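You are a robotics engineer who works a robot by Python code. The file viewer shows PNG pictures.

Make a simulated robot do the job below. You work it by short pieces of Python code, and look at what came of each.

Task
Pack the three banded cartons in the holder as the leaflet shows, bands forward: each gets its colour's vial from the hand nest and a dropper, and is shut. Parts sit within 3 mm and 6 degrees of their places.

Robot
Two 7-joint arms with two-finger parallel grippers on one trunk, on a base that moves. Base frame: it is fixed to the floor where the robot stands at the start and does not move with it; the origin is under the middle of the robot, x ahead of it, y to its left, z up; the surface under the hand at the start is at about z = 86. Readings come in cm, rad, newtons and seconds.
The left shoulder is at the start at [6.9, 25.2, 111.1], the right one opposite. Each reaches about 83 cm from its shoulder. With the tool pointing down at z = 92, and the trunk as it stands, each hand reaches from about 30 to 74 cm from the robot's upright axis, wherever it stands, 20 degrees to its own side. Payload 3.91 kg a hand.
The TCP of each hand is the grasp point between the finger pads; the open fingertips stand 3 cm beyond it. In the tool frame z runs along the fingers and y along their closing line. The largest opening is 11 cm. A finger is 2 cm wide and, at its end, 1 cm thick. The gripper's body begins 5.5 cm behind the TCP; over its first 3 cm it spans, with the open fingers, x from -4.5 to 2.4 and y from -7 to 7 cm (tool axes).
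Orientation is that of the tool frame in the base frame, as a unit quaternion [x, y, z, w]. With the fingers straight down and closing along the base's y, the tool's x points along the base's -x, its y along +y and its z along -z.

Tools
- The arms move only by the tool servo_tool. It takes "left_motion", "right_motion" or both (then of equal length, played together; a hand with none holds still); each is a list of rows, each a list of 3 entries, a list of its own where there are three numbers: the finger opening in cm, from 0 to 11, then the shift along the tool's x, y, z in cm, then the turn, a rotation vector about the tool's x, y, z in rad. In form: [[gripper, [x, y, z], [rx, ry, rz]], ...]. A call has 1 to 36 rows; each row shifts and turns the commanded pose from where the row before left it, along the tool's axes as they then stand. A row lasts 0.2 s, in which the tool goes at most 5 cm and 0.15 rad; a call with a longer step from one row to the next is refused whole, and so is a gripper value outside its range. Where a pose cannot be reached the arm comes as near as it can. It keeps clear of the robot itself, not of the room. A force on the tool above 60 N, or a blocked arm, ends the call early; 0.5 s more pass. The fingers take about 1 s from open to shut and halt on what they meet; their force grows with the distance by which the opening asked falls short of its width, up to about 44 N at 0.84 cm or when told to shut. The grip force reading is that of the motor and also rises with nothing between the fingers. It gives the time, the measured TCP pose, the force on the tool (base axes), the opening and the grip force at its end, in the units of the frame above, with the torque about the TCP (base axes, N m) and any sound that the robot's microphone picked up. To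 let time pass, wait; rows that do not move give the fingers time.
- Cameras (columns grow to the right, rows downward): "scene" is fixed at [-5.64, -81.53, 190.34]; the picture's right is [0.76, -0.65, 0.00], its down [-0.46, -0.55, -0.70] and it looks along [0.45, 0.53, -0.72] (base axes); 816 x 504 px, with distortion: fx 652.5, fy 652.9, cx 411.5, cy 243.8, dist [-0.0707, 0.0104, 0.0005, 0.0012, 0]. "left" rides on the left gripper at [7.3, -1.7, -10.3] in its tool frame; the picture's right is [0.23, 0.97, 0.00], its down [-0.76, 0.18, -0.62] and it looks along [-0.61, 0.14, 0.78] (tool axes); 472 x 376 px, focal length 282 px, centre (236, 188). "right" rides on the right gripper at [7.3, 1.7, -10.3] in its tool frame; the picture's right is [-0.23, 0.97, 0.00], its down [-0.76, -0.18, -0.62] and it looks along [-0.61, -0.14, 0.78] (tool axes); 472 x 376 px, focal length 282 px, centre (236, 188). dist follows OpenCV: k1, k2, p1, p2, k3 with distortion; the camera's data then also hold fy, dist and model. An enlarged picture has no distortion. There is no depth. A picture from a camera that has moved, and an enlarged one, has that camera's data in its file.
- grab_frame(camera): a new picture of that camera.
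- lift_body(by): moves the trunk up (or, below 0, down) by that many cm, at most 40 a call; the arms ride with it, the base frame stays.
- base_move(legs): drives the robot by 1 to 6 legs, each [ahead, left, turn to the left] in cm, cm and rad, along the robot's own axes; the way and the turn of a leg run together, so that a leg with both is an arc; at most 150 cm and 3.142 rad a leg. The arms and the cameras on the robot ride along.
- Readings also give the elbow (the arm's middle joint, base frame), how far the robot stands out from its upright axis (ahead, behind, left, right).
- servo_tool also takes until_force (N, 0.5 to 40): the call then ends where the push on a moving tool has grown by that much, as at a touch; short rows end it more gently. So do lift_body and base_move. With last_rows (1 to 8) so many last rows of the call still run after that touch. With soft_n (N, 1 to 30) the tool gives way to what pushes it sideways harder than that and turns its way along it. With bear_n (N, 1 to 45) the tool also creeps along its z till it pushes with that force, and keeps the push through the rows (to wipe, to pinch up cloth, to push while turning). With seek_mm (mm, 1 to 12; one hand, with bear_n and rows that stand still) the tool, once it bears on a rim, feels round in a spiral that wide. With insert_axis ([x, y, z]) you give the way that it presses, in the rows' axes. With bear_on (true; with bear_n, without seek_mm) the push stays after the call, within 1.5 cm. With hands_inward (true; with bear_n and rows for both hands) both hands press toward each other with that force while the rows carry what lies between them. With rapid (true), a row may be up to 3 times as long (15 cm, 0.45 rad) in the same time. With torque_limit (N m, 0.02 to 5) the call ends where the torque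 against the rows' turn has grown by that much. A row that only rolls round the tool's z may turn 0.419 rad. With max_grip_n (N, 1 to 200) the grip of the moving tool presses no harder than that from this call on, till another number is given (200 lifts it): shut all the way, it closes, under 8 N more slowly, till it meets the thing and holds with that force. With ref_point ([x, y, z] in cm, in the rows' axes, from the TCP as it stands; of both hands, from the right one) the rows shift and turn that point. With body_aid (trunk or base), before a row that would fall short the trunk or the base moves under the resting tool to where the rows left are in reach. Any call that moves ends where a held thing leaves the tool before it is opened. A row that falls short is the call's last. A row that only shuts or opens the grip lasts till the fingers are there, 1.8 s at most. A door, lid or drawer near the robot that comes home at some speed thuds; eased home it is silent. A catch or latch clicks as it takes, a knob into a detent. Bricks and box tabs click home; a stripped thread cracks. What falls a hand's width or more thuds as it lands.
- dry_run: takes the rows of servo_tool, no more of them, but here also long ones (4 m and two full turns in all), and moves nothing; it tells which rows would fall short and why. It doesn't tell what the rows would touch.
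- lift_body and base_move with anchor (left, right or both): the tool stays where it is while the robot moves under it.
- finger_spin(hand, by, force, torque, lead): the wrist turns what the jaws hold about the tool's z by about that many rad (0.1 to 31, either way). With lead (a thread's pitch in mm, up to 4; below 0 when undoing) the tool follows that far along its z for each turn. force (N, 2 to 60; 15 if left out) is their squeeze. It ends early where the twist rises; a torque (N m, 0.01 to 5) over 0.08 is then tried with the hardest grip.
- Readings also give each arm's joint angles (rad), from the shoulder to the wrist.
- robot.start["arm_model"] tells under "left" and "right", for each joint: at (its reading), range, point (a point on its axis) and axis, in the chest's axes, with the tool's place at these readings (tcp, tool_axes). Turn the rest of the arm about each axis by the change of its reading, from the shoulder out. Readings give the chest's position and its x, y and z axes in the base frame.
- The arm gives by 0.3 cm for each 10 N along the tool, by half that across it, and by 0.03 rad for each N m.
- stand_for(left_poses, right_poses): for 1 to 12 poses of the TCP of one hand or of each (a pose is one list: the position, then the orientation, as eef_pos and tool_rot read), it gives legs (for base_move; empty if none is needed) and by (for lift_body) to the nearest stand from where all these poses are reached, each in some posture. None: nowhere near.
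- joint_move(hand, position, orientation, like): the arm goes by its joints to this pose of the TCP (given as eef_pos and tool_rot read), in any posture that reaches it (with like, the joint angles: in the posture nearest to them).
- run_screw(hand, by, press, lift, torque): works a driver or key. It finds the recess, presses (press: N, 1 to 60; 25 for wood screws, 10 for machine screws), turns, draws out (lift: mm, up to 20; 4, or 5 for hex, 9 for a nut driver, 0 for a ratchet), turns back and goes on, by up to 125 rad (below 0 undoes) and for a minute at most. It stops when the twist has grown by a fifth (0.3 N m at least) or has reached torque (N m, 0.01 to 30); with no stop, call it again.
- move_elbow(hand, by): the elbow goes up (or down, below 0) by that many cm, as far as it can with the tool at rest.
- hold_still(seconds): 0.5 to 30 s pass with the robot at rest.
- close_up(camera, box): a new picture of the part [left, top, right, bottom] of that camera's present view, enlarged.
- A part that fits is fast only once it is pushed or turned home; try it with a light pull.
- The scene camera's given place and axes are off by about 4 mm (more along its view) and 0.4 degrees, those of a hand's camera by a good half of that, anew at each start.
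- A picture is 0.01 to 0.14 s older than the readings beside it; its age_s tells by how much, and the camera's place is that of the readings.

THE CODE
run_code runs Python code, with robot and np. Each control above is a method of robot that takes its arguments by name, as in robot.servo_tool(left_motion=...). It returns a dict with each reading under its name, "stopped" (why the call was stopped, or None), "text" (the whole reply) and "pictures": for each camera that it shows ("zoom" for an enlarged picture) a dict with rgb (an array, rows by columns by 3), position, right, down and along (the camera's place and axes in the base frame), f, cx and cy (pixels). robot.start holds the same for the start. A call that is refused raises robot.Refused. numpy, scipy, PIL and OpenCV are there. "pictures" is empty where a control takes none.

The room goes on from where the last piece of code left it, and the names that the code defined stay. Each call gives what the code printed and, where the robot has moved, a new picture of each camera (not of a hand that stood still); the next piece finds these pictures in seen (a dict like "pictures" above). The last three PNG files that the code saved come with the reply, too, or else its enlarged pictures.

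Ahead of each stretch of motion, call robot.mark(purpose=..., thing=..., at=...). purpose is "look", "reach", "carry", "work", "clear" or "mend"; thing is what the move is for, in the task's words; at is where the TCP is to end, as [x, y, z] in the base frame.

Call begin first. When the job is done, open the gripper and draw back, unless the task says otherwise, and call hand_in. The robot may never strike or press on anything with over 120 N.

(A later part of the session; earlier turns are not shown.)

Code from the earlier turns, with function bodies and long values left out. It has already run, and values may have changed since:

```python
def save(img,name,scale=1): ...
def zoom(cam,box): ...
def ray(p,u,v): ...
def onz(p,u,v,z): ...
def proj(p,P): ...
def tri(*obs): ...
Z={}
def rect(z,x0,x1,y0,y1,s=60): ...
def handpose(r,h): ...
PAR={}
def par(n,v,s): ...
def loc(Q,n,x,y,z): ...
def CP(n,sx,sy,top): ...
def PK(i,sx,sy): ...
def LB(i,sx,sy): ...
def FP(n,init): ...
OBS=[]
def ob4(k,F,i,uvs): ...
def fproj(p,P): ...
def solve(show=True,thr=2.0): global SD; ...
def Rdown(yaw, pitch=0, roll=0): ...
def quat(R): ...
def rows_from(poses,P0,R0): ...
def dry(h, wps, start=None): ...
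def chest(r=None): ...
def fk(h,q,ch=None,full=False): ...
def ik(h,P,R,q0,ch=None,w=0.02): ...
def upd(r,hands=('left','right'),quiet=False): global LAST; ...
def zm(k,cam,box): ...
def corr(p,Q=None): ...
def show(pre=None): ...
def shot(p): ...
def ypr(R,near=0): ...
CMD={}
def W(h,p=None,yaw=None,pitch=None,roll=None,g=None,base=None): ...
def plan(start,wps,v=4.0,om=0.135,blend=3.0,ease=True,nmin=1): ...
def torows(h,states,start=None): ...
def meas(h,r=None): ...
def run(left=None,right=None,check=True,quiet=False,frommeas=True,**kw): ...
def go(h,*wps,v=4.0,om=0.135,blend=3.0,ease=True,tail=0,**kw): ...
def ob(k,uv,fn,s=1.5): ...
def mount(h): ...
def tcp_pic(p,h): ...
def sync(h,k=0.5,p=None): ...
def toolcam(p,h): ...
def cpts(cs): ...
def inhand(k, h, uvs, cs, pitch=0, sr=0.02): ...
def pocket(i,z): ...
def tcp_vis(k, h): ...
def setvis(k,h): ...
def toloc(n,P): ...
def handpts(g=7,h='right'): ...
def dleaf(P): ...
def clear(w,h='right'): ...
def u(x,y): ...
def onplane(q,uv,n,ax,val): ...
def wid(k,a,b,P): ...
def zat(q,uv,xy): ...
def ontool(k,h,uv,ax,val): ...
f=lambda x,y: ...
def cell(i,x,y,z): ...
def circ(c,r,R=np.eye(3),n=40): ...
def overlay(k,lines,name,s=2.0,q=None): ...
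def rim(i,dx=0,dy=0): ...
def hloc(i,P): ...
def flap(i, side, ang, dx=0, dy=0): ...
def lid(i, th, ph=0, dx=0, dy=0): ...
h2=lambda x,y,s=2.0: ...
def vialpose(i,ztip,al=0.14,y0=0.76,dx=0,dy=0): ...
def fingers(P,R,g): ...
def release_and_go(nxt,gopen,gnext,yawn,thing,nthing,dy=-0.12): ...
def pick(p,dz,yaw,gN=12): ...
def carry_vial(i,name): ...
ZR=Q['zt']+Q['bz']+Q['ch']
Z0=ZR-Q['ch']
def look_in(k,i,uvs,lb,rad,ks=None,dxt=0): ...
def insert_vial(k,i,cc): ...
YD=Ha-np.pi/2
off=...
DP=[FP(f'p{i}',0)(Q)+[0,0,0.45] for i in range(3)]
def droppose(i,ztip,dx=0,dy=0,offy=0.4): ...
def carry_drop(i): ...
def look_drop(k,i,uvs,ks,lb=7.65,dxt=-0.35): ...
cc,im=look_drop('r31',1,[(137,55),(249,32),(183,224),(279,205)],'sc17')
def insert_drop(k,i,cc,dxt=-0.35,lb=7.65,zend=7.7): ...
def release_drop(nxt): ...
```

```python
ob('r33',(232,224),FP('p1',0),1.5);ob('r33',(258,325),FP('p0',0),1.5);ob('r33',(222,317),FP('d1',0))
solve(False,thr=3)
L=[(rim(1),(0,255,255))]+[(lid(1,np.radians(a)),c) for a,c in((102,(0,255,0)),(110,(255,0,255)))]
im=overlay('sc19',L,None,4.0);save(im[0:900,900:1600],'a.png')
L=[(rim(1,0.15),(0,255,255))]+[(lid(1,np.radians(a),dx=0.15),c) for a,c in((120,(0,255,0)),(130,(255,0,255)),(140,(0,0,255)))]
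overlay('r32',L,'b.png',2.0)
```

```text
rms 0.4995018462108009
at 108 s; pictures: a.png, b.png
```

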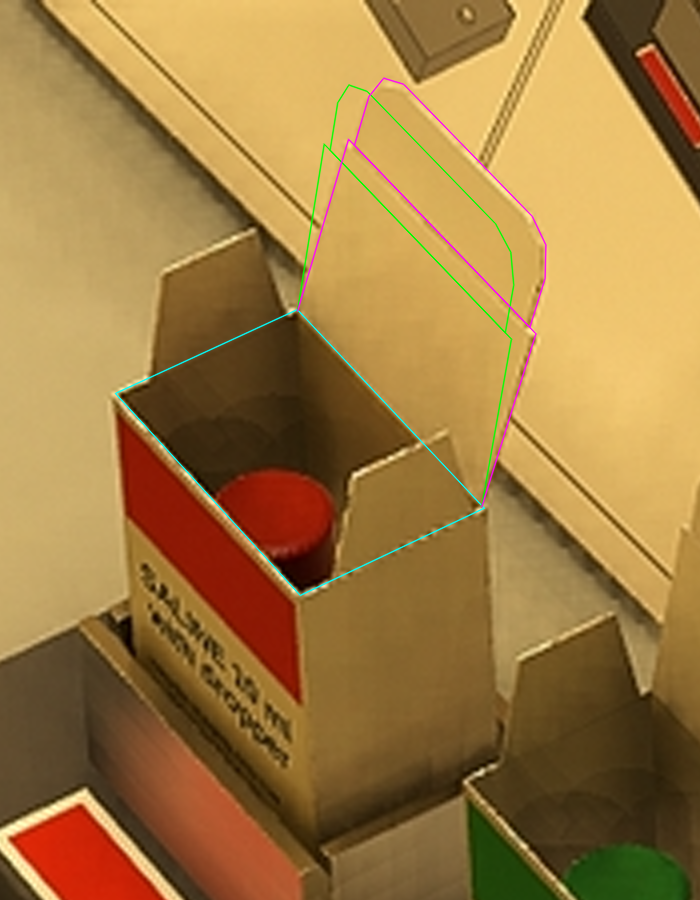

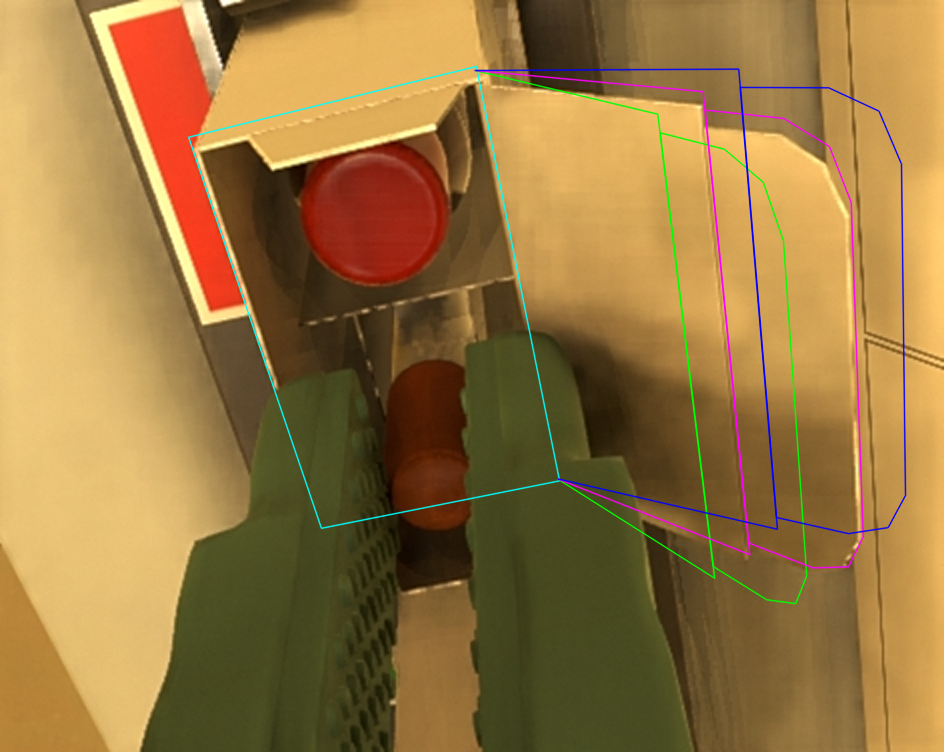

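```python
Q=PAR;DP=[FP(f'p{i}',0)(Q)+[0,0,0.45] for i in range(3)]
setvis('r33','right');print(CMD['right'],DP[1]+off)
def carry_drop(i):
    c=CMD['right'].copy();tg=droppose(i,12.4)
    robot.mark(purpose='carry',thing='dropper',at=list(droppose(i,7.8)[:3]))
    st=plan(c,[W('right',c[:3]+[0,0,2.6])],v=1.4,ease=False)
    mid=W('right',cell(-1,-0.8,-8,106.5),yaw=YD,pitch=0,roll=0);ab=tg.copy();ab[2]+=3.8;ab[0]-=0.3
    st+=plan(st[-1],[W('right',c[:3]+[-1,1,9]),mid,ab,tg],blend=2.5)
    print('bottoms',[hloc(0,w[:3]-[0,0,7.65]).round(1).tolist() for w in st])
    return run(right=st,frommeas=False)
r,w=pick(DP[1]+off,2.0,YD,gN=8)
assert 0.8<r['right_gripper_width']<1.35
r=carry_drop(0)
zm('r34','right',[170,20,320,190]);zm('sc20','scene',[350,190,440,290]);sync('right',0)
zm('r35','right',[130,0,330,110])
```

```text
[ 57.54 -44.1   98.51  -1.66  -0.     0.     2.6 ] [ 57.58 -44.27  93.81]
stopped: None t 108.8
right [ 57.71 -44.28  95.9 ] yaw/pitch/roll [-1.66, 0.006, -0.003] F [0.4, -0.2, 0.4] M [-0.01, -0.05, -0.03] g 2.53 0.0 q [2.299, 1.038, -1.768, 1.66, -1.459, 1.56, -0.871]
  | right joints allow a turn about the tool's z of: [3.84, -2.094]
  err right [0.129, -0.013, 0.086, 0.003, 0.006, -0.003] rows 4
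stopped: None t 110.2
right [ 57.71 -44.27  95.9 ] yaw/pitch/roll [-1.66, 0.006, 0.0] F [-0.1, 1.0, 0.0] M [-0.03, 0.01, -0.01] g 1.08 16.9 q [2.299, 1.038, -1.768, 1.66, -1.459, 1.56, -0.871]
  | right joints allow a turn about the tool's z of: [3.84, -2.094]
  err right [0.129, -0.003, 0.086, 0.003, 0.006, 0.0] rows 1
right pic-cmd [0.234, -0.164, 0.067, 0.001, 0.004, -0.0] read-cmd [0.129, -0.003, 0.086, 0.003, 0.006, 0.0]
bottoms [[11.1, -35.2, 89.5], [11.1, -35.2, 90.8], [10.8, -34.9, 92.7], [9.9, -34.0, 96.4], [7.9, -30.9, 97.5], [5.9, -27.6, 97.8], [3.8, -24.3, 98.2], [1.7, -21.0, 98.5], [-0.2, -17.6, 98.8], [-0.7, -13.7, 98.8], [-0.6, -9.8, 98.8], [-0.4, -5.9, 98.8], [-0.3, -2.0, 98.6], [-0.1, -1.1, 96.2], [0.0, -1.1, 95.0]]
stopped: None t 113.6
right [ 49.64  -9.4  102.82] yaw/pitch/roll [-1.66, 0.006, -0.003] F [-0.1, -0.2, 0.5] M [0.03, 0.01, 0.01] g 1.08 16.0 q [2.421, 0.304, -1.67, 1.756, -1.239, 1.524, -0.052]
  | right joints allow a turn about the tool's z of: [3.316, -2.967]
  err right [-0.127, -0.023, 0.13, 0.003, 0.006, -0.003] rows 15
right pic-cmd [-0.094, -0.07, 0.058, -0.001, 0.003, -0.002] read-cmd [-0.127, -0.023, 0.13, 0.003, 0.006, -0.003]
at 114 s; pictures: scene, right, 269_zoom.png, 270_zoom.png, 272_zoom.png
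```

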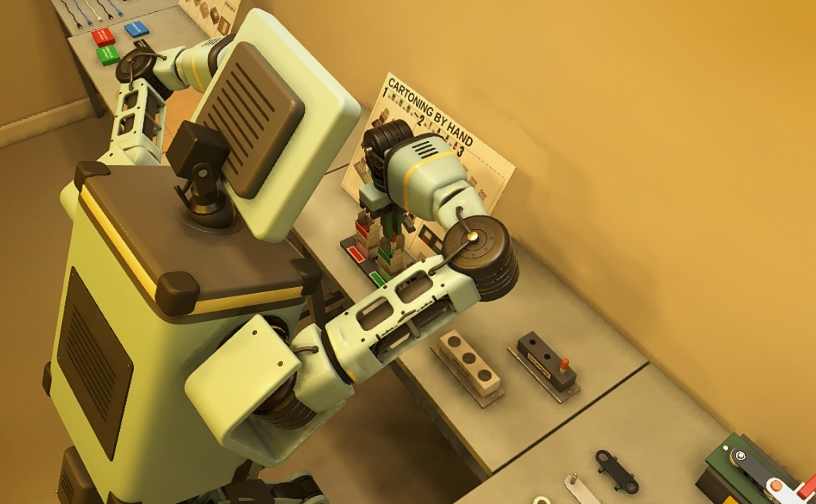

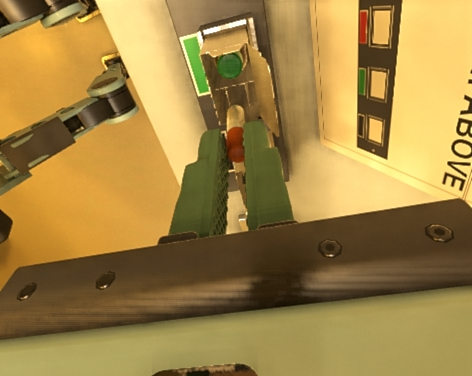

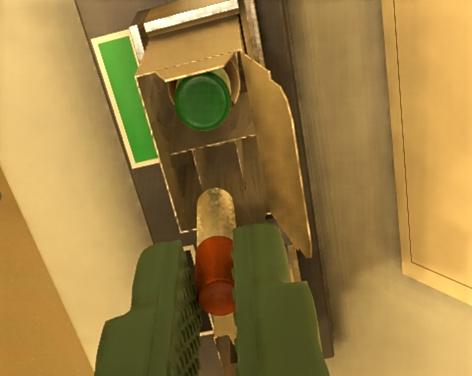

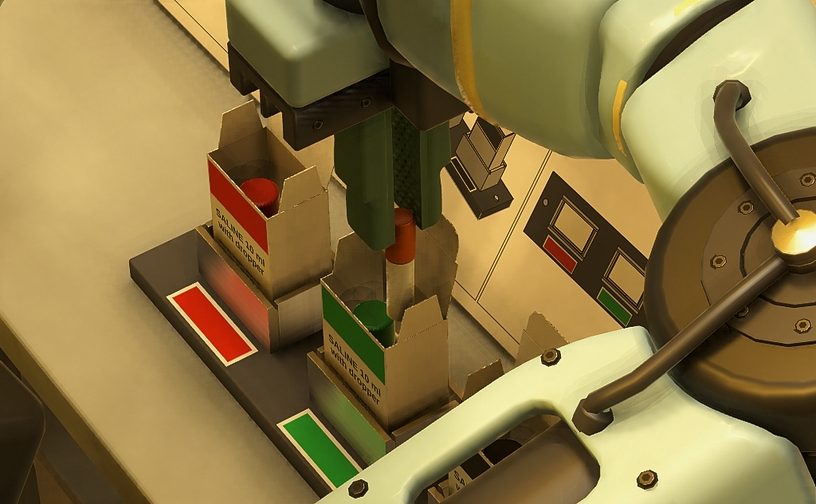

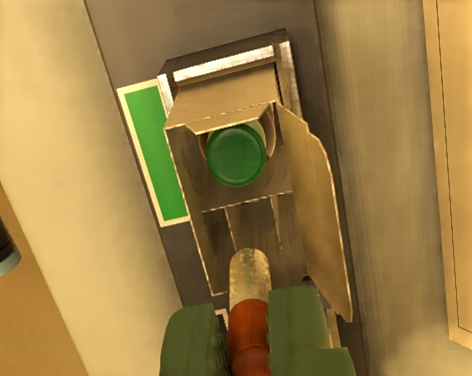

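```python
ob4('r34',LB,0,[(133,169),(90,39),None,None])
solve(False,thr=3)
cc,im=look_drop('r34',0,[(135,73),(241,51),(180,233),(270,215)],'sc20',lb=7.6,dxt=-0.33);save(im[420:1120,700:1300],'b.png')
```

```text
rms 0.4982557618465702
tcp [ -0.09  -1.14 102.74] [-1.66  0.   -0.  ] bottom [-0.1  -1.5  95.15]
[[-1.48  2.45 94.63]
 [ 1.44  2.33 94.63]
 [-1.54 -2.39 94.63]
 [ 1.37 -2.44 94.63]] [-0.05 -0.01 94.63]
at 114 s; pictures: a.png, b.png
```

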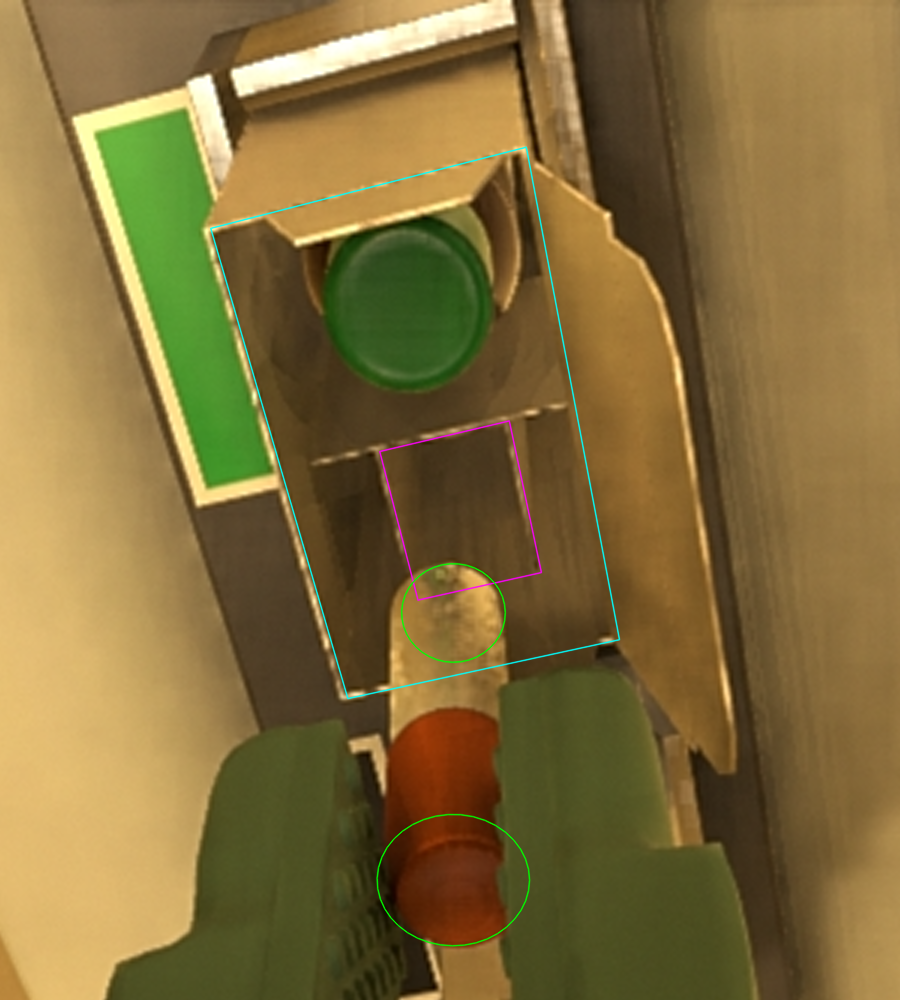

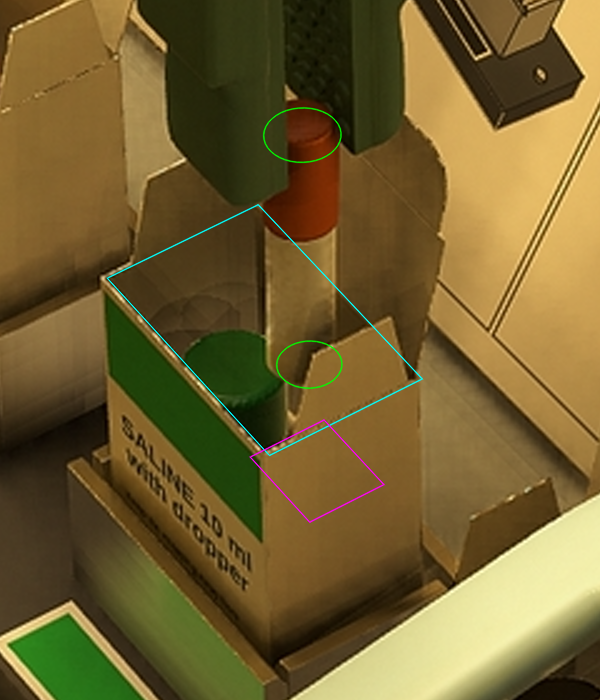

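```python
cc[:,0]+=0.06
r=insert_drop('r34',0,cc,dxt=-0.27,lb=7.6,zend=7.85)
zm('r36','right',[170,50,320,210])
if not r['stopped']:
    r=release_drop(DP[0]+off)
    zm('r37','right',[160,20,320,210]);zm('sc21','scene',[345,195,445,325]);sync('right',0)
```

```text
shift 0.1083328576133053 -0.04410755455662407
stopped: None t 116.0
right [49.86 -9.45 98.33] yaw/pitch/roll [-1.66, 0.006, -0.003] F [-0.8, 0.0, -1.1] M [-0.01, -0.02, 0.01] g 1.08 16.1 q [2.351, 0.307, -1.717, 1.785, -1.321, 1.463, -0.033]
  | right joints allow a turn about the tool's z of: [3.491, -2.967]
  err right [0.085, 0.045, 0.19, 0.004, 0.002, -0.001] rows 10
[ 0.1  -1.13 98.33]
right pic-cmd [0.159, -0.026, 0.203, -0.0, 0.002, 0.001] read-cmd [0.085, 0.045, 0.19, 0.004, 0.002, -0.001]
stopped: None t 116.7
right [49.72 -9.43 98.32] yaw/pitch/roll [-1.66, 0.006, -0.003] F [0.4, -0.6, 0.7] M [0.03, 0.0, 0.02] g 1.47 0.0 q [2.351, 0.305, -1.717, 1.787, -1.319, 1.461, -0.031]
  | right joints allow a turn about the tool's z of: [3.491, -2.967]
  err right [0.029, 0.066, 0.081, 0.004, 0.001, -0.001] rows 3
stopped: None t 120.2
right [ 57.28 -48.07  98.87] yaw/pitch/roll [-1.663, -0.004, 0.004] F [-0.1, 0.6, -0.7] M [0.0, 0.03, 0.01] g 2.59 0.1 q [2.368, 1.098, -1.77, 1.616, -1.433, 1.623, -0.97]
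  | right joints allow a turn about the tool's z of: [4.014, -1.92]
  err right [0.073, 0.175, 0.058, 0.0, -0.004, 0.004] rows 14
right pic-cmd [0.117, 0.002, -0.072, 0.001, -0.004, 0.002] read-cmd [0.073, 0.175, 0.058, 0.0, -0.004, 0.004]
at 120 s; pictures: scene, right, 277_zoom.png, 281_zoom.png, 282_zoom.png
```

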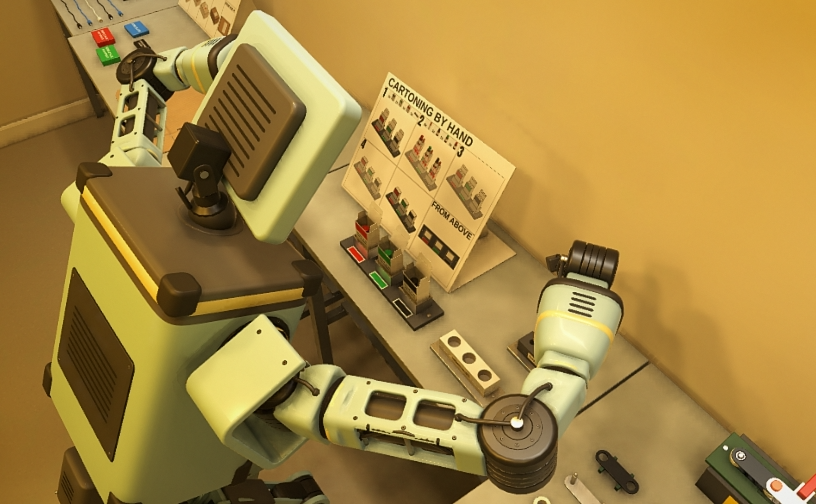

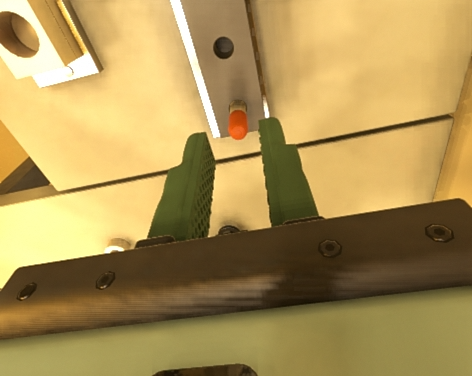

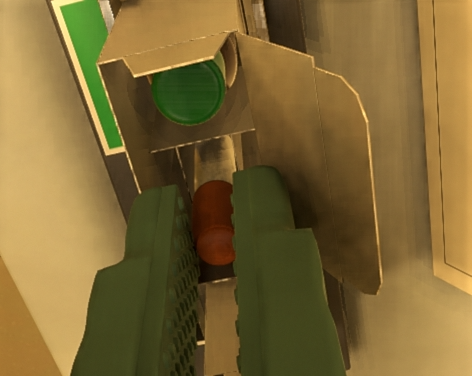

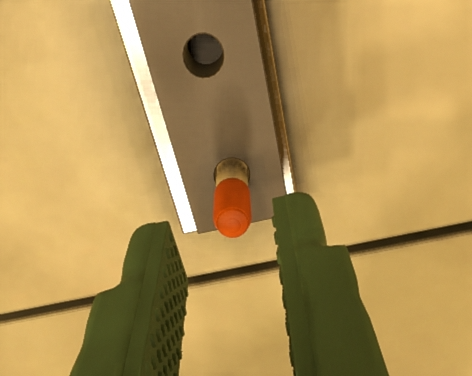

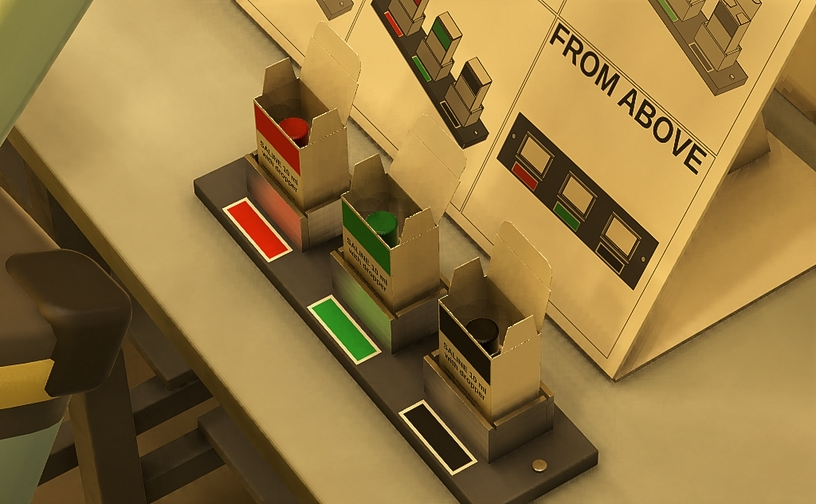

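```python
ob('r37',(232.5,220),FP('p0',0),1.5);ob('r37',(184,233),FP('d1',0))
solve(False,thr=3)
zm('sc22','scene',[365,210,425,270])
L=[(rim(0),(0,255,255))]+[(lid(0,np.radians(a)),c) for a,c in((110,(0,255,0)),(120,(255,0,255)))]
overlay('sc22',L,'a.png',1.6)
L=[(rim(0,0.0),(0,255,255))]+[(lid(0,np.radians(a),dx=0.0),c) for a,c in((110,(0,255,0)),(120,(255,0,255)))]
overlay('r36',L,'b.png',2.0)
```

```text
rms 0.5753570476301318
  big r37 [232.5 220. ] [-5.01 -0.99]
  big r37 [184. 233.] [8.49 0.04]
at 120 s; pictures: a.png, b.png
```

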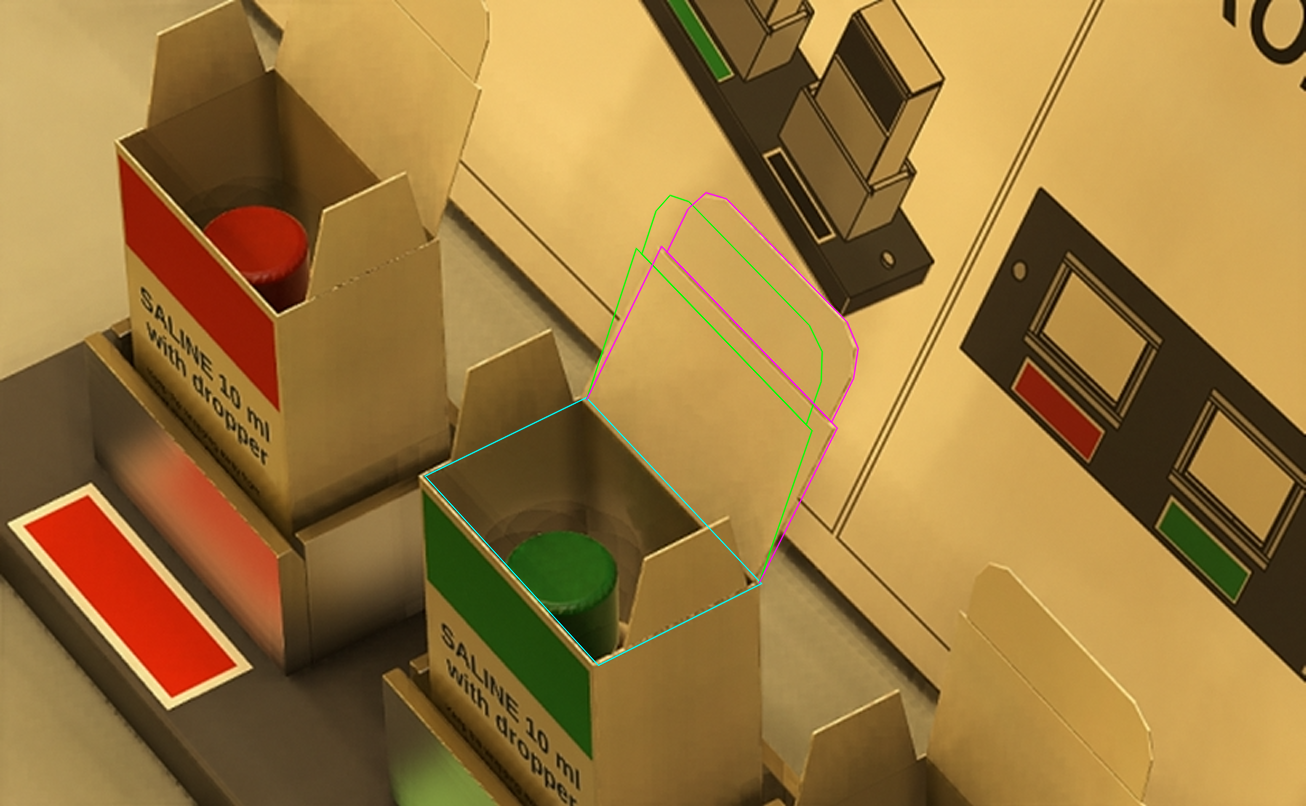

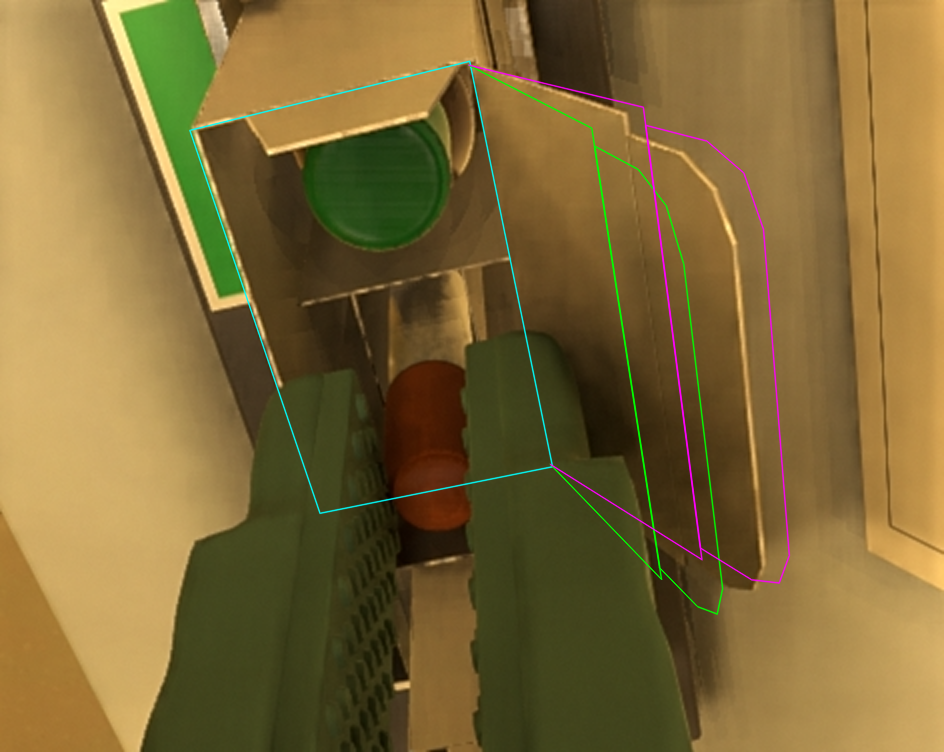

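```python
OBS.pop();ob('r37',(197,234),FP('d1',0),2)
solve(False,thr=3)
Q=PAR;DP=[FP(f'p{i}',0)(Q)+[0,0,0.45] for i in range(3)]
setvis('r37','right');print(CMD['right'],DP[0]+off)
def carry_drop(i):
    c=CMD['right'].copy();tg=droppose(i,12.4)
    robot.mark(purpose='carry',thing='dropper',at=list(droppose(i,7.8)[:3]))
    st=plan(c,[W('right',c[:3]+[0,0,2.6])],v=1.4,ease=False)
    mid=W('right',cell(-1,-0.3,-8,106.2),yaw=YD,pitch=0,roll=0);ab=tg.copy();ab[2]+=3.6;ab[0]-=0.2
    st+=plan(st[-1],[W('right',c[:3]+[-1,1,9]),mid,ab,tg],blend=2.5)
    print('bottoms',[hloc(-1,w[:3]-[0,0,7.65]).round(1).tolist() for w in st])
    return run(right=st,frommeas=False)
r,w=pick(DP[0]+off,2.0,YD,gN=8)
assert 0.8<r['right_gripper_width']<1.35
r=carry_drop(-1)
zm('r38','right',[170,20,320,190]);zm('sc23','scene',[370,215,460,315]);sync('right',0)
```

```text
rms 0.5002210724962751
[ 57.24 -48.15  98.71  -1.66  -0.     0.     2.6 ] [ 57.23 -48.28  93.8 ]
stopped: None t 121.3
right [ 57.31 -48.28  95.81] yaw/pitch/roll [-1.663, -0.004, 0.004] F [0.4, 0.2, 0.3] M [-0.02, 0.02, 0.0] g 2.59 0.0 q [2.311, 1.108, -1.782, 1.628, -1.463, 1.562, -0.97]
  | right joints allow a turn about the tool's z of: [4.014, -1.92]
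  err right [0.078, -0.001, 0.008, 0.0, -0.004, 0.004] rows 4
stopped: None t 122.7
right [ 57.31 -48.27  95.82] yaw/pitch/roll [-1.664, -0.001, -0.001] F [-0.3, -0.4, 0.0] M [0.03, -0.01, -0.02] g 1.08 15.8 q [2.311, 1.105, -1.782, 1.627, -1.464, 1.567, -0.969]
  | right joints allow a turn about the tool's z of: [4.014, -1.92]
  err right [0.078, 0.009, 0.018, -0.001, -0.001, -0.001] rows 1
right pic-cmd [0.061, -0.013, -0.011, -0.001, 0.001, -0.002] read-cmd [0.078, 0.009, 0.018, -0.001, -0.001, -0.001]
bottoms [[11.0, -30.1, 89.5], [11.0, -30.1, 90.8], [10.7, -29.9, 92.6], [10.0, -29.1, 96.1], [8.5, -26.1, 97.4], [6.8, -22.8, 97.6], [5.2, -19.4, 97.8], [3.6, -16.1, 98.0], [2.0, -12.7, 98.2], [0.4, -9.3, 98.5], [-0.3, -5.7, 98.6], [-0.2, -2.0, 98.4], [-0.1, -1.1, 96.2], [-0.0, -1.1, 95.0]]
stopped: None t 125.9
right [ 48.95 -18.42 102.68] yaw/pitch/roll [-1.664, 0.001, -0.001] F [0.9, -0.3, -0.1] M [0.0, 0.04, 0.02] g 1.08 16.1 q [2.438, 0.571, -1.682, 1.946, -1.251, 1.543, -0.124]
  | right joints allow a turn about the tool's z of: [3.316, -2.967]
  err right [0.011, -0.067, -0.01, -0.001, 0.001, -0.001] rows 14
right pic-cmd [0.127, -0.017, -0.043, -0.0, 0.003, -0.001] read-cmd [0.011, -0.067, -0.01, -0.001, 0.001, -0.001]
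at 126 s; pictures: scene, right, 292_zoom.png, 293_zoom.png
```

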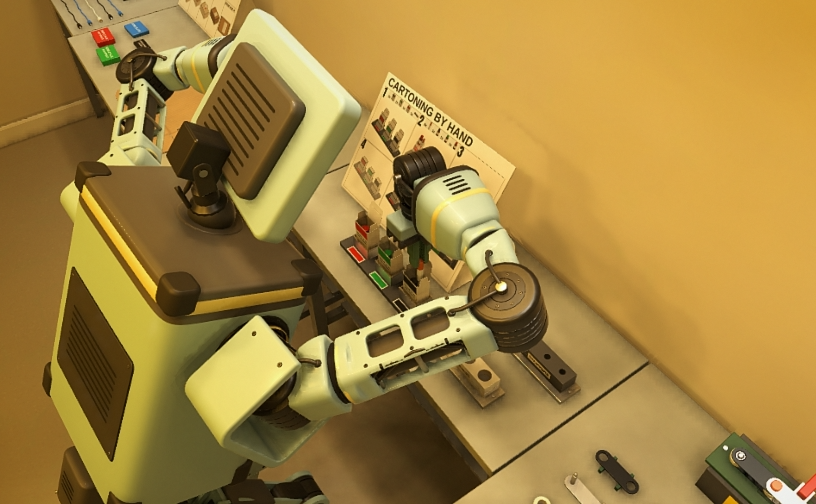

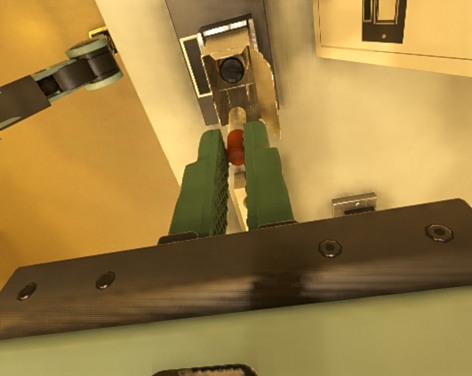

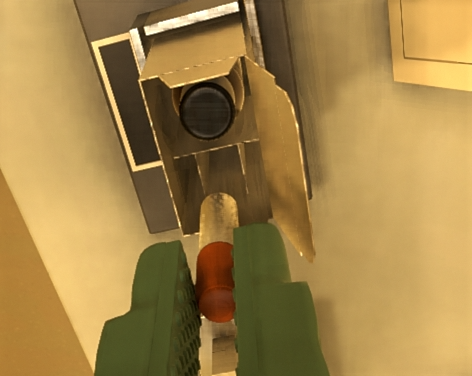

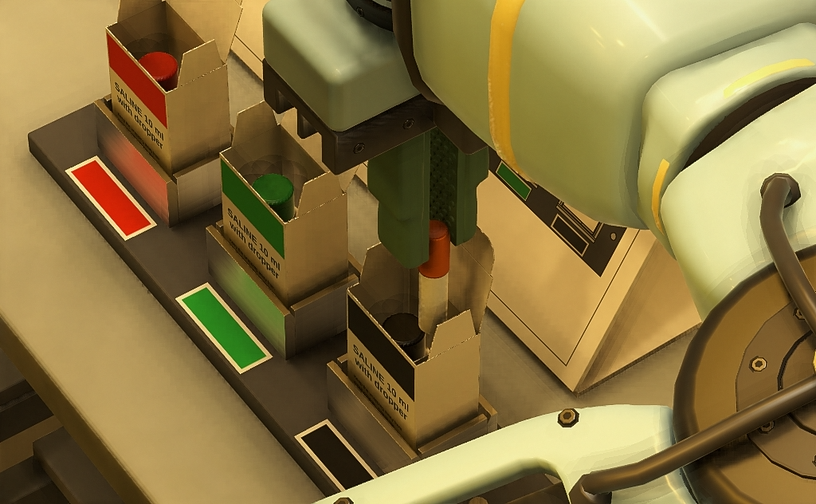

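```python
ob4('r38',LB,-1,[(133,172),(91,42),None,None])
solve(False,thr=3)
cc,im=look_drop('r38',-1,[(139,79),(246,55),(182,237),(273,218)],'sc23',lb=7.5,dxt=-0.4);save(im[450:1150,780:1380],'b.png')
```

```text
rms 0.500300496362129
tcp [ -0.01  -1.04 102.66] [-1.66  0.   -0.  ] bottom [-0.03 -1.47 95.16]
[[-1.36  2.4  94.63]
 [ 1.6   2.32 94.63]
 [-1.44 -2.4  94.63]
 [ 1.5  -2.42 94.63]] [ 0.07 -0.03 94.63]
at 126 s; pictures: a.png, b.png
```

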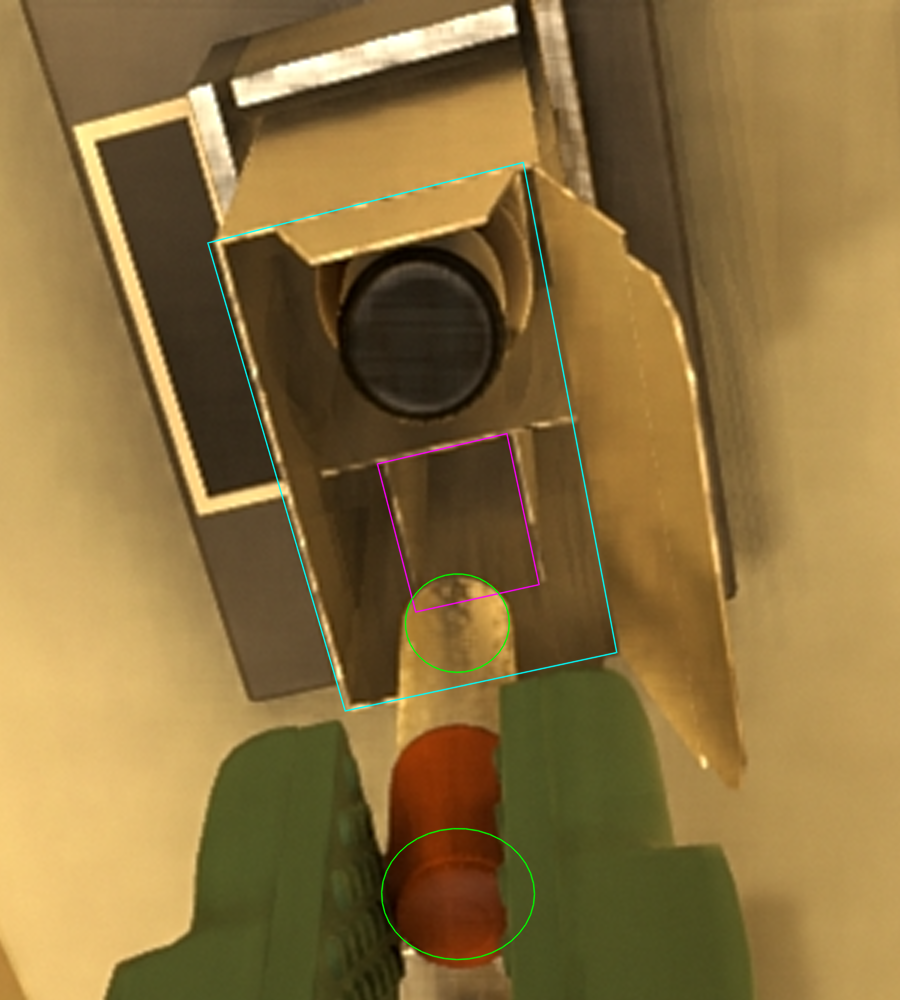

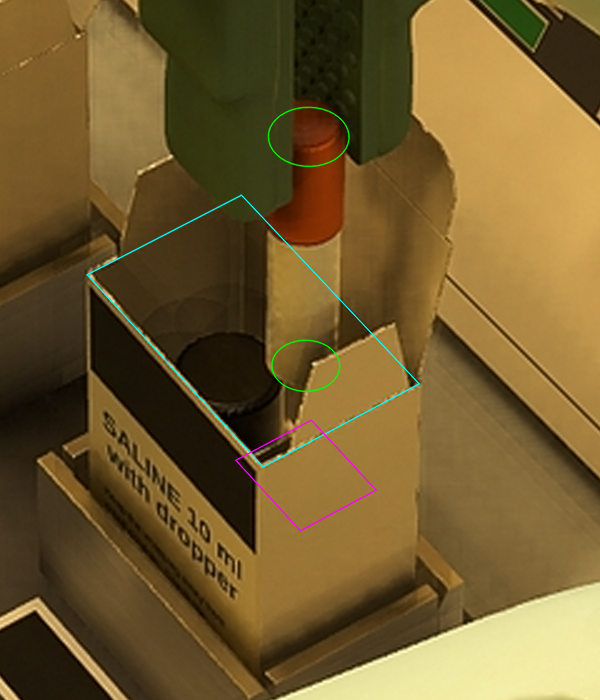

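```python
cc[:,0]-=0.04
r=insert_drop('r38',-1,cc,dxt=-0.38,lb=7.5,zend=7.9)
zm('r39','right',[170,50,320,210])
if not r['stopped']:
    w0,up=release_drop(None)
    sR=plan(w0,[W('right',up,base=w0),W('right',(53,-42,105),base=w0,g=2.0)],blend=2.0)
    sync('left',0.7)
    Q=PAR;ZR=Q['zt']+Q['bz']+Q['ch'];Z0=ZR-Q['ch'];Ha=Q['Ha']
    robot.mark(purpose='reach',thing='side flaps of the red carton',at=list(cell(1,0,0,ZR+3.9)))
    sL=[CMD['left']]*2+plan(CMD['left'],[W('left',cell(1,-0.3,1.5,105),yaw=Ha,pitch=0,roll=0,g=6.4),W('left',cell(1,0,0,102.0),yaw=Ha,pitch=0,roll=0,g=6.4)],blend=2)
    r=run(left=sL,right=sR,frommeas=False)
    zm('l20','left',[160,10,320,170]);zm('l21','left',[0,0,200,160]);sync('left',0)
```

```text
shift 0.06192799370908214 -0.04624399441003235
stopped: None t 128.4
right [ 48.87 -18.38  98.26] yaw/pitch/roll [-1.664, -0.001, -0.001] F [0.0, -0.9, 0.4] M [0.0, 0.0, -0.01] g 1.08 15.9 q [2.372, 0.574, -1.744, 1.981, -1.339, 1.466, -0.106]
  | right joints allow a turn about the tool's z of: [3.316, -2.793]
  err right [-0.13, 0.01, 0.07, -0.001, -0.005, 0.001] rows 10
[-0.08 -1.09 98.26]
right pic-cmd [0.002, -0.103, 0.111, -0.001, -0.001, 0.0] read-cmd [-0.13, 0.01, 0.07, -0.001, -0.005, 0.001]
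stopped: None t 129.1
right [ 48.8  -18.33  98.23] yaw/pitch/roll [-1.664, -0.001, -0.001] F [0.2, -0.1, 0.1] M [-0.02, 0.0, 0.01] g 1.46 0.0 q [2.372, 0.578, -1.744, 1.984, -1.339, 1.466, -0.105]
  | right joints allow a turn about the tool's z of: [3.316, -2.793]
  err right [-0.028, 0.091, -0.008, -0.0, -0.004, 0.001] rows 3
left pic-cmd [0.108, 0.13, 0.054, 0.001, -0.004, 0.001] read-cmd [-0.03, 0.09, 0.12, 0.002, -0.002, 0.002]
stopped: None t 131.7
left [ 50.62   0.63 101.95] yaw/pitch/roll [-0.088, 0.002, 0.0] F [-0.1, -0.6, -0.4] M [0.01, -0.01, 0.03] g 6.36 0.1 q [2.33, 0.457, -1.588, 1.834, -1.323, 1.602, -1.85]
right [ 52.97 -42.05 104.74] yaw/pitch/roll [-1.663, -0.001, -0.001] F [-1.0, 0.5, -0.1] M [-0.01, 0.0, 0.0] g 1.97 0.0 q [2.482, 1.08, -1.719, 1.817, -1.332, 1.731, -0.738]
  | left joints allow a turn about the tool's z of: [1.047, -5.236]
  | right joints allow a turn about the tool's z of: [3.665, -2.269]
  err left [-0.071, -0.008, -0.05, 0.003, 0.002, 0.0] rows 10
  err right [-0.03, -0.05, -0.26, 0.001, -0.004, 0.001] rows 10
left pic-cmd [-0.095, 0.037, 0.024, 0.003, 0.002, -0.001] read-cmd [-0.071, -0.008, -0.05, 0.003, 0.002, 0.0]
at 132 s; pictures: scene, right, left, 299_zoom.png, 304_zoom.png, 305_zoom.png
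```

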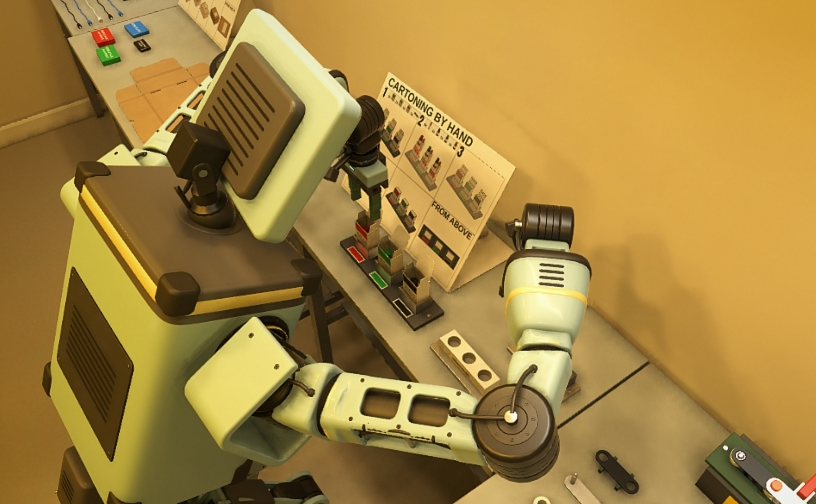

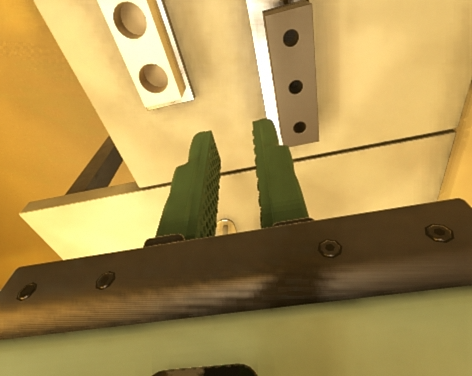

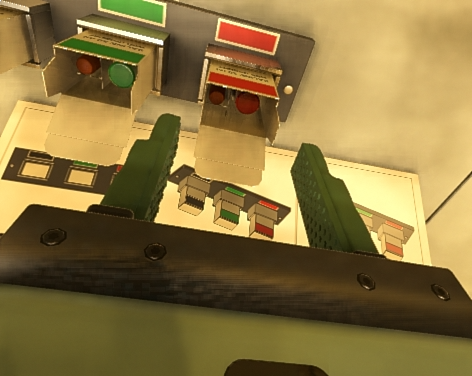

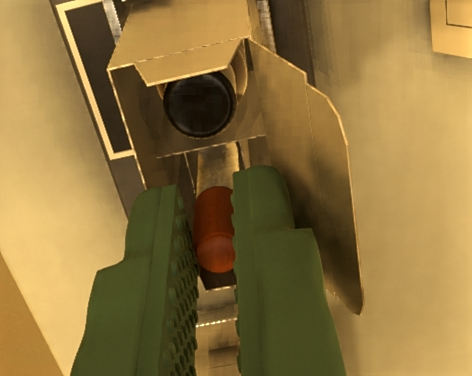

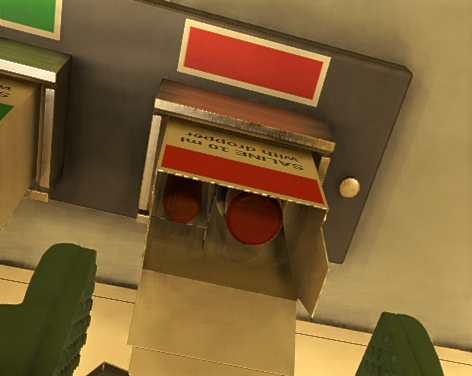

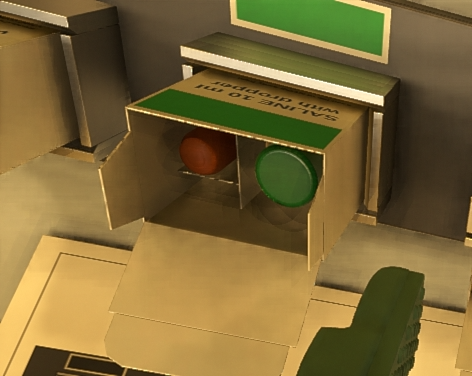

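```python
ob4('l20',LB,1,[(186,18),(331,57),(316,107),(177,70)]);ob4('l20',PK,1,[(155,98),(336,144),None,None])
ob4('l21',LB,0,[None,None,(387,62),(231,23)]);ob4('l21',PK,0,[(181,45),(384,96),None,None])
solve(False,thr=3);show(('H','zt','bz','c','left'))
Q=PAR;ZR=Q['zt']+Q['bz']+Q['ch'];Z0=ZR-Q['ch'];Ha=Q['Ha']
q=corr(Z['l20']);print('red rim',[hloc(1,onz(q,*uv,ZR)) for uv in[(156,168),(328,207)]],'dropper',hloc(1,onz(q,181,206,Z0+5.3)),'vial',hloc(1,onz(q,254,219,Z0+5.5)))
q=corr(Z['l21']);print('green rim',[hloc(0,onz(q,*uv,ZR)) for uv in[(126,107),(326,151)]],'dropper',hloc(0,onz(q,202,155,Z0+5.3)),'vial',hloc(0,onz(q,286,176,Z0+5.5)))
P,R=tcp_vis('l20','left');print(hloc(1,P),ypr(R),ZR)
```

```text
rms 0.49589156710881505
leftt0 -0.195±0.054; leftr0 -0.002±0.002; leftt1 -0.107±0.076; leftr1 -0.000±0.001; leftt2 -0.265±0.088; leftr2 0.001±0.001; zt 86.051±0.108; cw 4.769±0.013; cd 2.931±0.012; ch 7.349±0.027; Hx 49.866±0.025; Hy -8.328±0.026; Ha -0.091±0.001; Hp 9.006±0.011; bz 1.220±0.033
red rim [array([-1.49, -2.46, 94.62]), array([-1.53,  2.32, 94.62])] dropper [ 0.17 -1.58 92.57] vial [-0.03  0.67 92.77]
green rim [array([-1.49, -2.35, 94.62]), array([-1.57,  2.45, 94.62])] dropper [ 0.05 -1.52 92.57] vial [ 0.02  0.87 92.77]
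[ -0.05   0.02 102.02] [-0.09  0.   -0.  ] 94.62075523949684
at 132 s; pictures: none, as the robot has not moved
```

```python
setvis('l20','left')
def flapw(i,h,g,dx=0,dy=0): return W('left',cell(i,dx,dy,ZR+3+h),yaw=Ha,pitch=0,roll=0,g=g)
def fold_flaps(i,name,dx=0,dy=0,hend=0.15):
    robot.mark(purpose='work',thing='side flaps of the '+name,at=list(flapw(i,hend,0)[:3]))
    st=plan(CMD['left'],[flapw(i,1.0,6.2,dx,dy)],v=1.6,ease=False)
    st+=[flapw(i,0.85,5.0,dx,dy),flapw(i,0.7,4.0,dx,dy),flapw(i,0.5,3.0,dx,dy),flapw(i,0.3,2.2,dx,dy),flapw(i,hend,2.0,dx,dy),flapw(i,hend,2.0,dx,dy)]
    return run(left=st,frommeas=False,max_grip_n=10,until_force=5)
r=fold_flaps(1,'red carton',dx=0,dy=-0.06)
zm('l22','left',[160,30,320,200]);zm('sc24','scene',[335,195,405,270]);sync('left',0)
```

```text
stopped: None t 134.8
left [50.77  0.35 97.81] yaw/pitch/roll [-0.1, -0.004, 0.006] F [0.6, -0.4, 0.4] M [-0.02, 0.0, -0.01] g 3.97 0.4 q [2.258, 0.454, -1.628, 1.854, -1.398, 1.553, -1.847]
  | left joints allow a turn about the tool's z of: [1.047, -5.236]
  err left [0.088, -0.231, 0.039, -0.009, -0.004, 0.006] rows 9
left pic-cmd [0.002, -0.199, -0.065, -0.006, -0.004, 0.005] read-cmd [0.088, -0.231, 0.039, -0.009, -0.004, 0.006]
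at 136 s; pictures: scene, left, 310_zoom.png, 311_zoom.png
```

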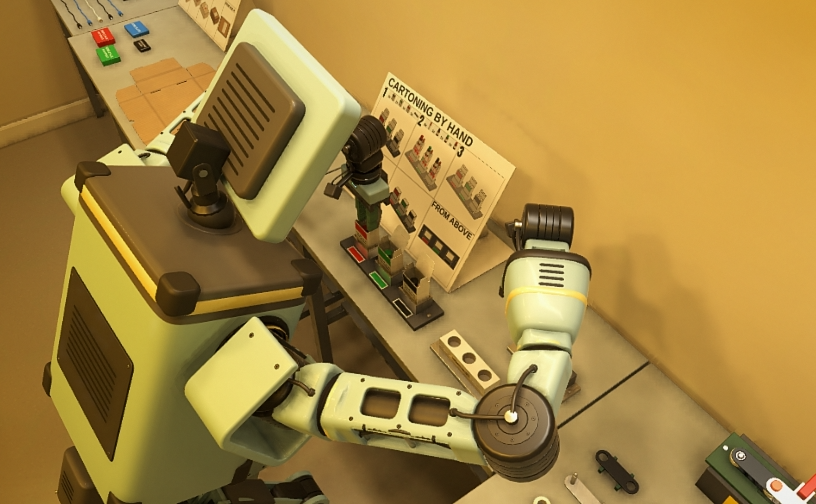

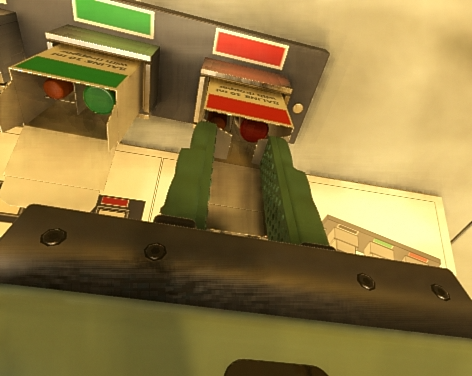

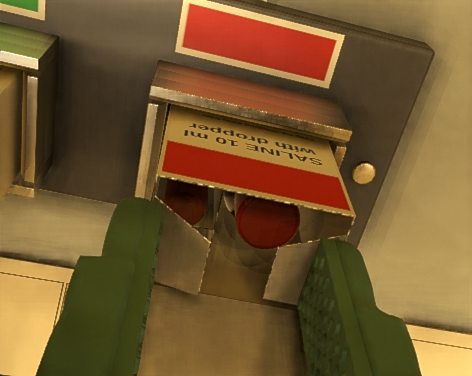

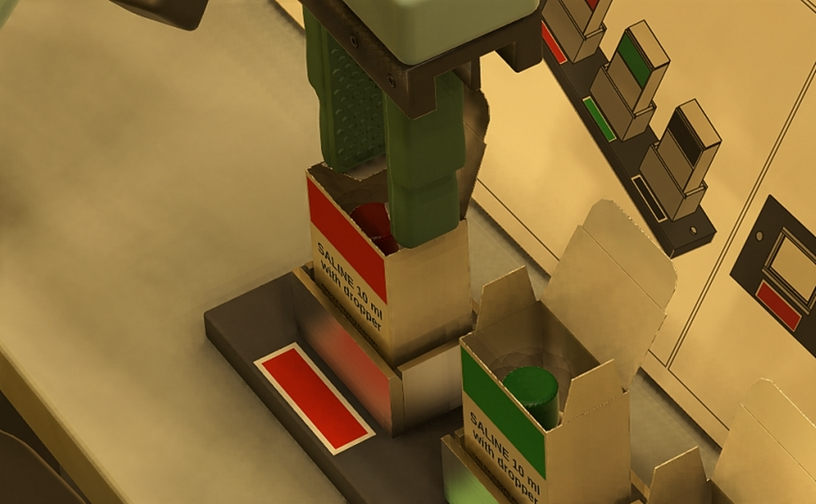

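```python
zm('l23','left',[180,70,310,180]);zm('sc25','scene',[345,205,395,260])
L=[(rim(1,-0.03,-0.07),(0,255,255))]+[(flap(1,s,np.radians(a),-0.03,-0.07),c) for s in(1,-1) for a,c in((-60,(0,255,0)),(-80,(255,0,255)))]
overlay('l23',L,'a.png');overlay('sc25',L,'b.png',1.5)
```

```text
at 136 s; pictures: a.png, b.png
```

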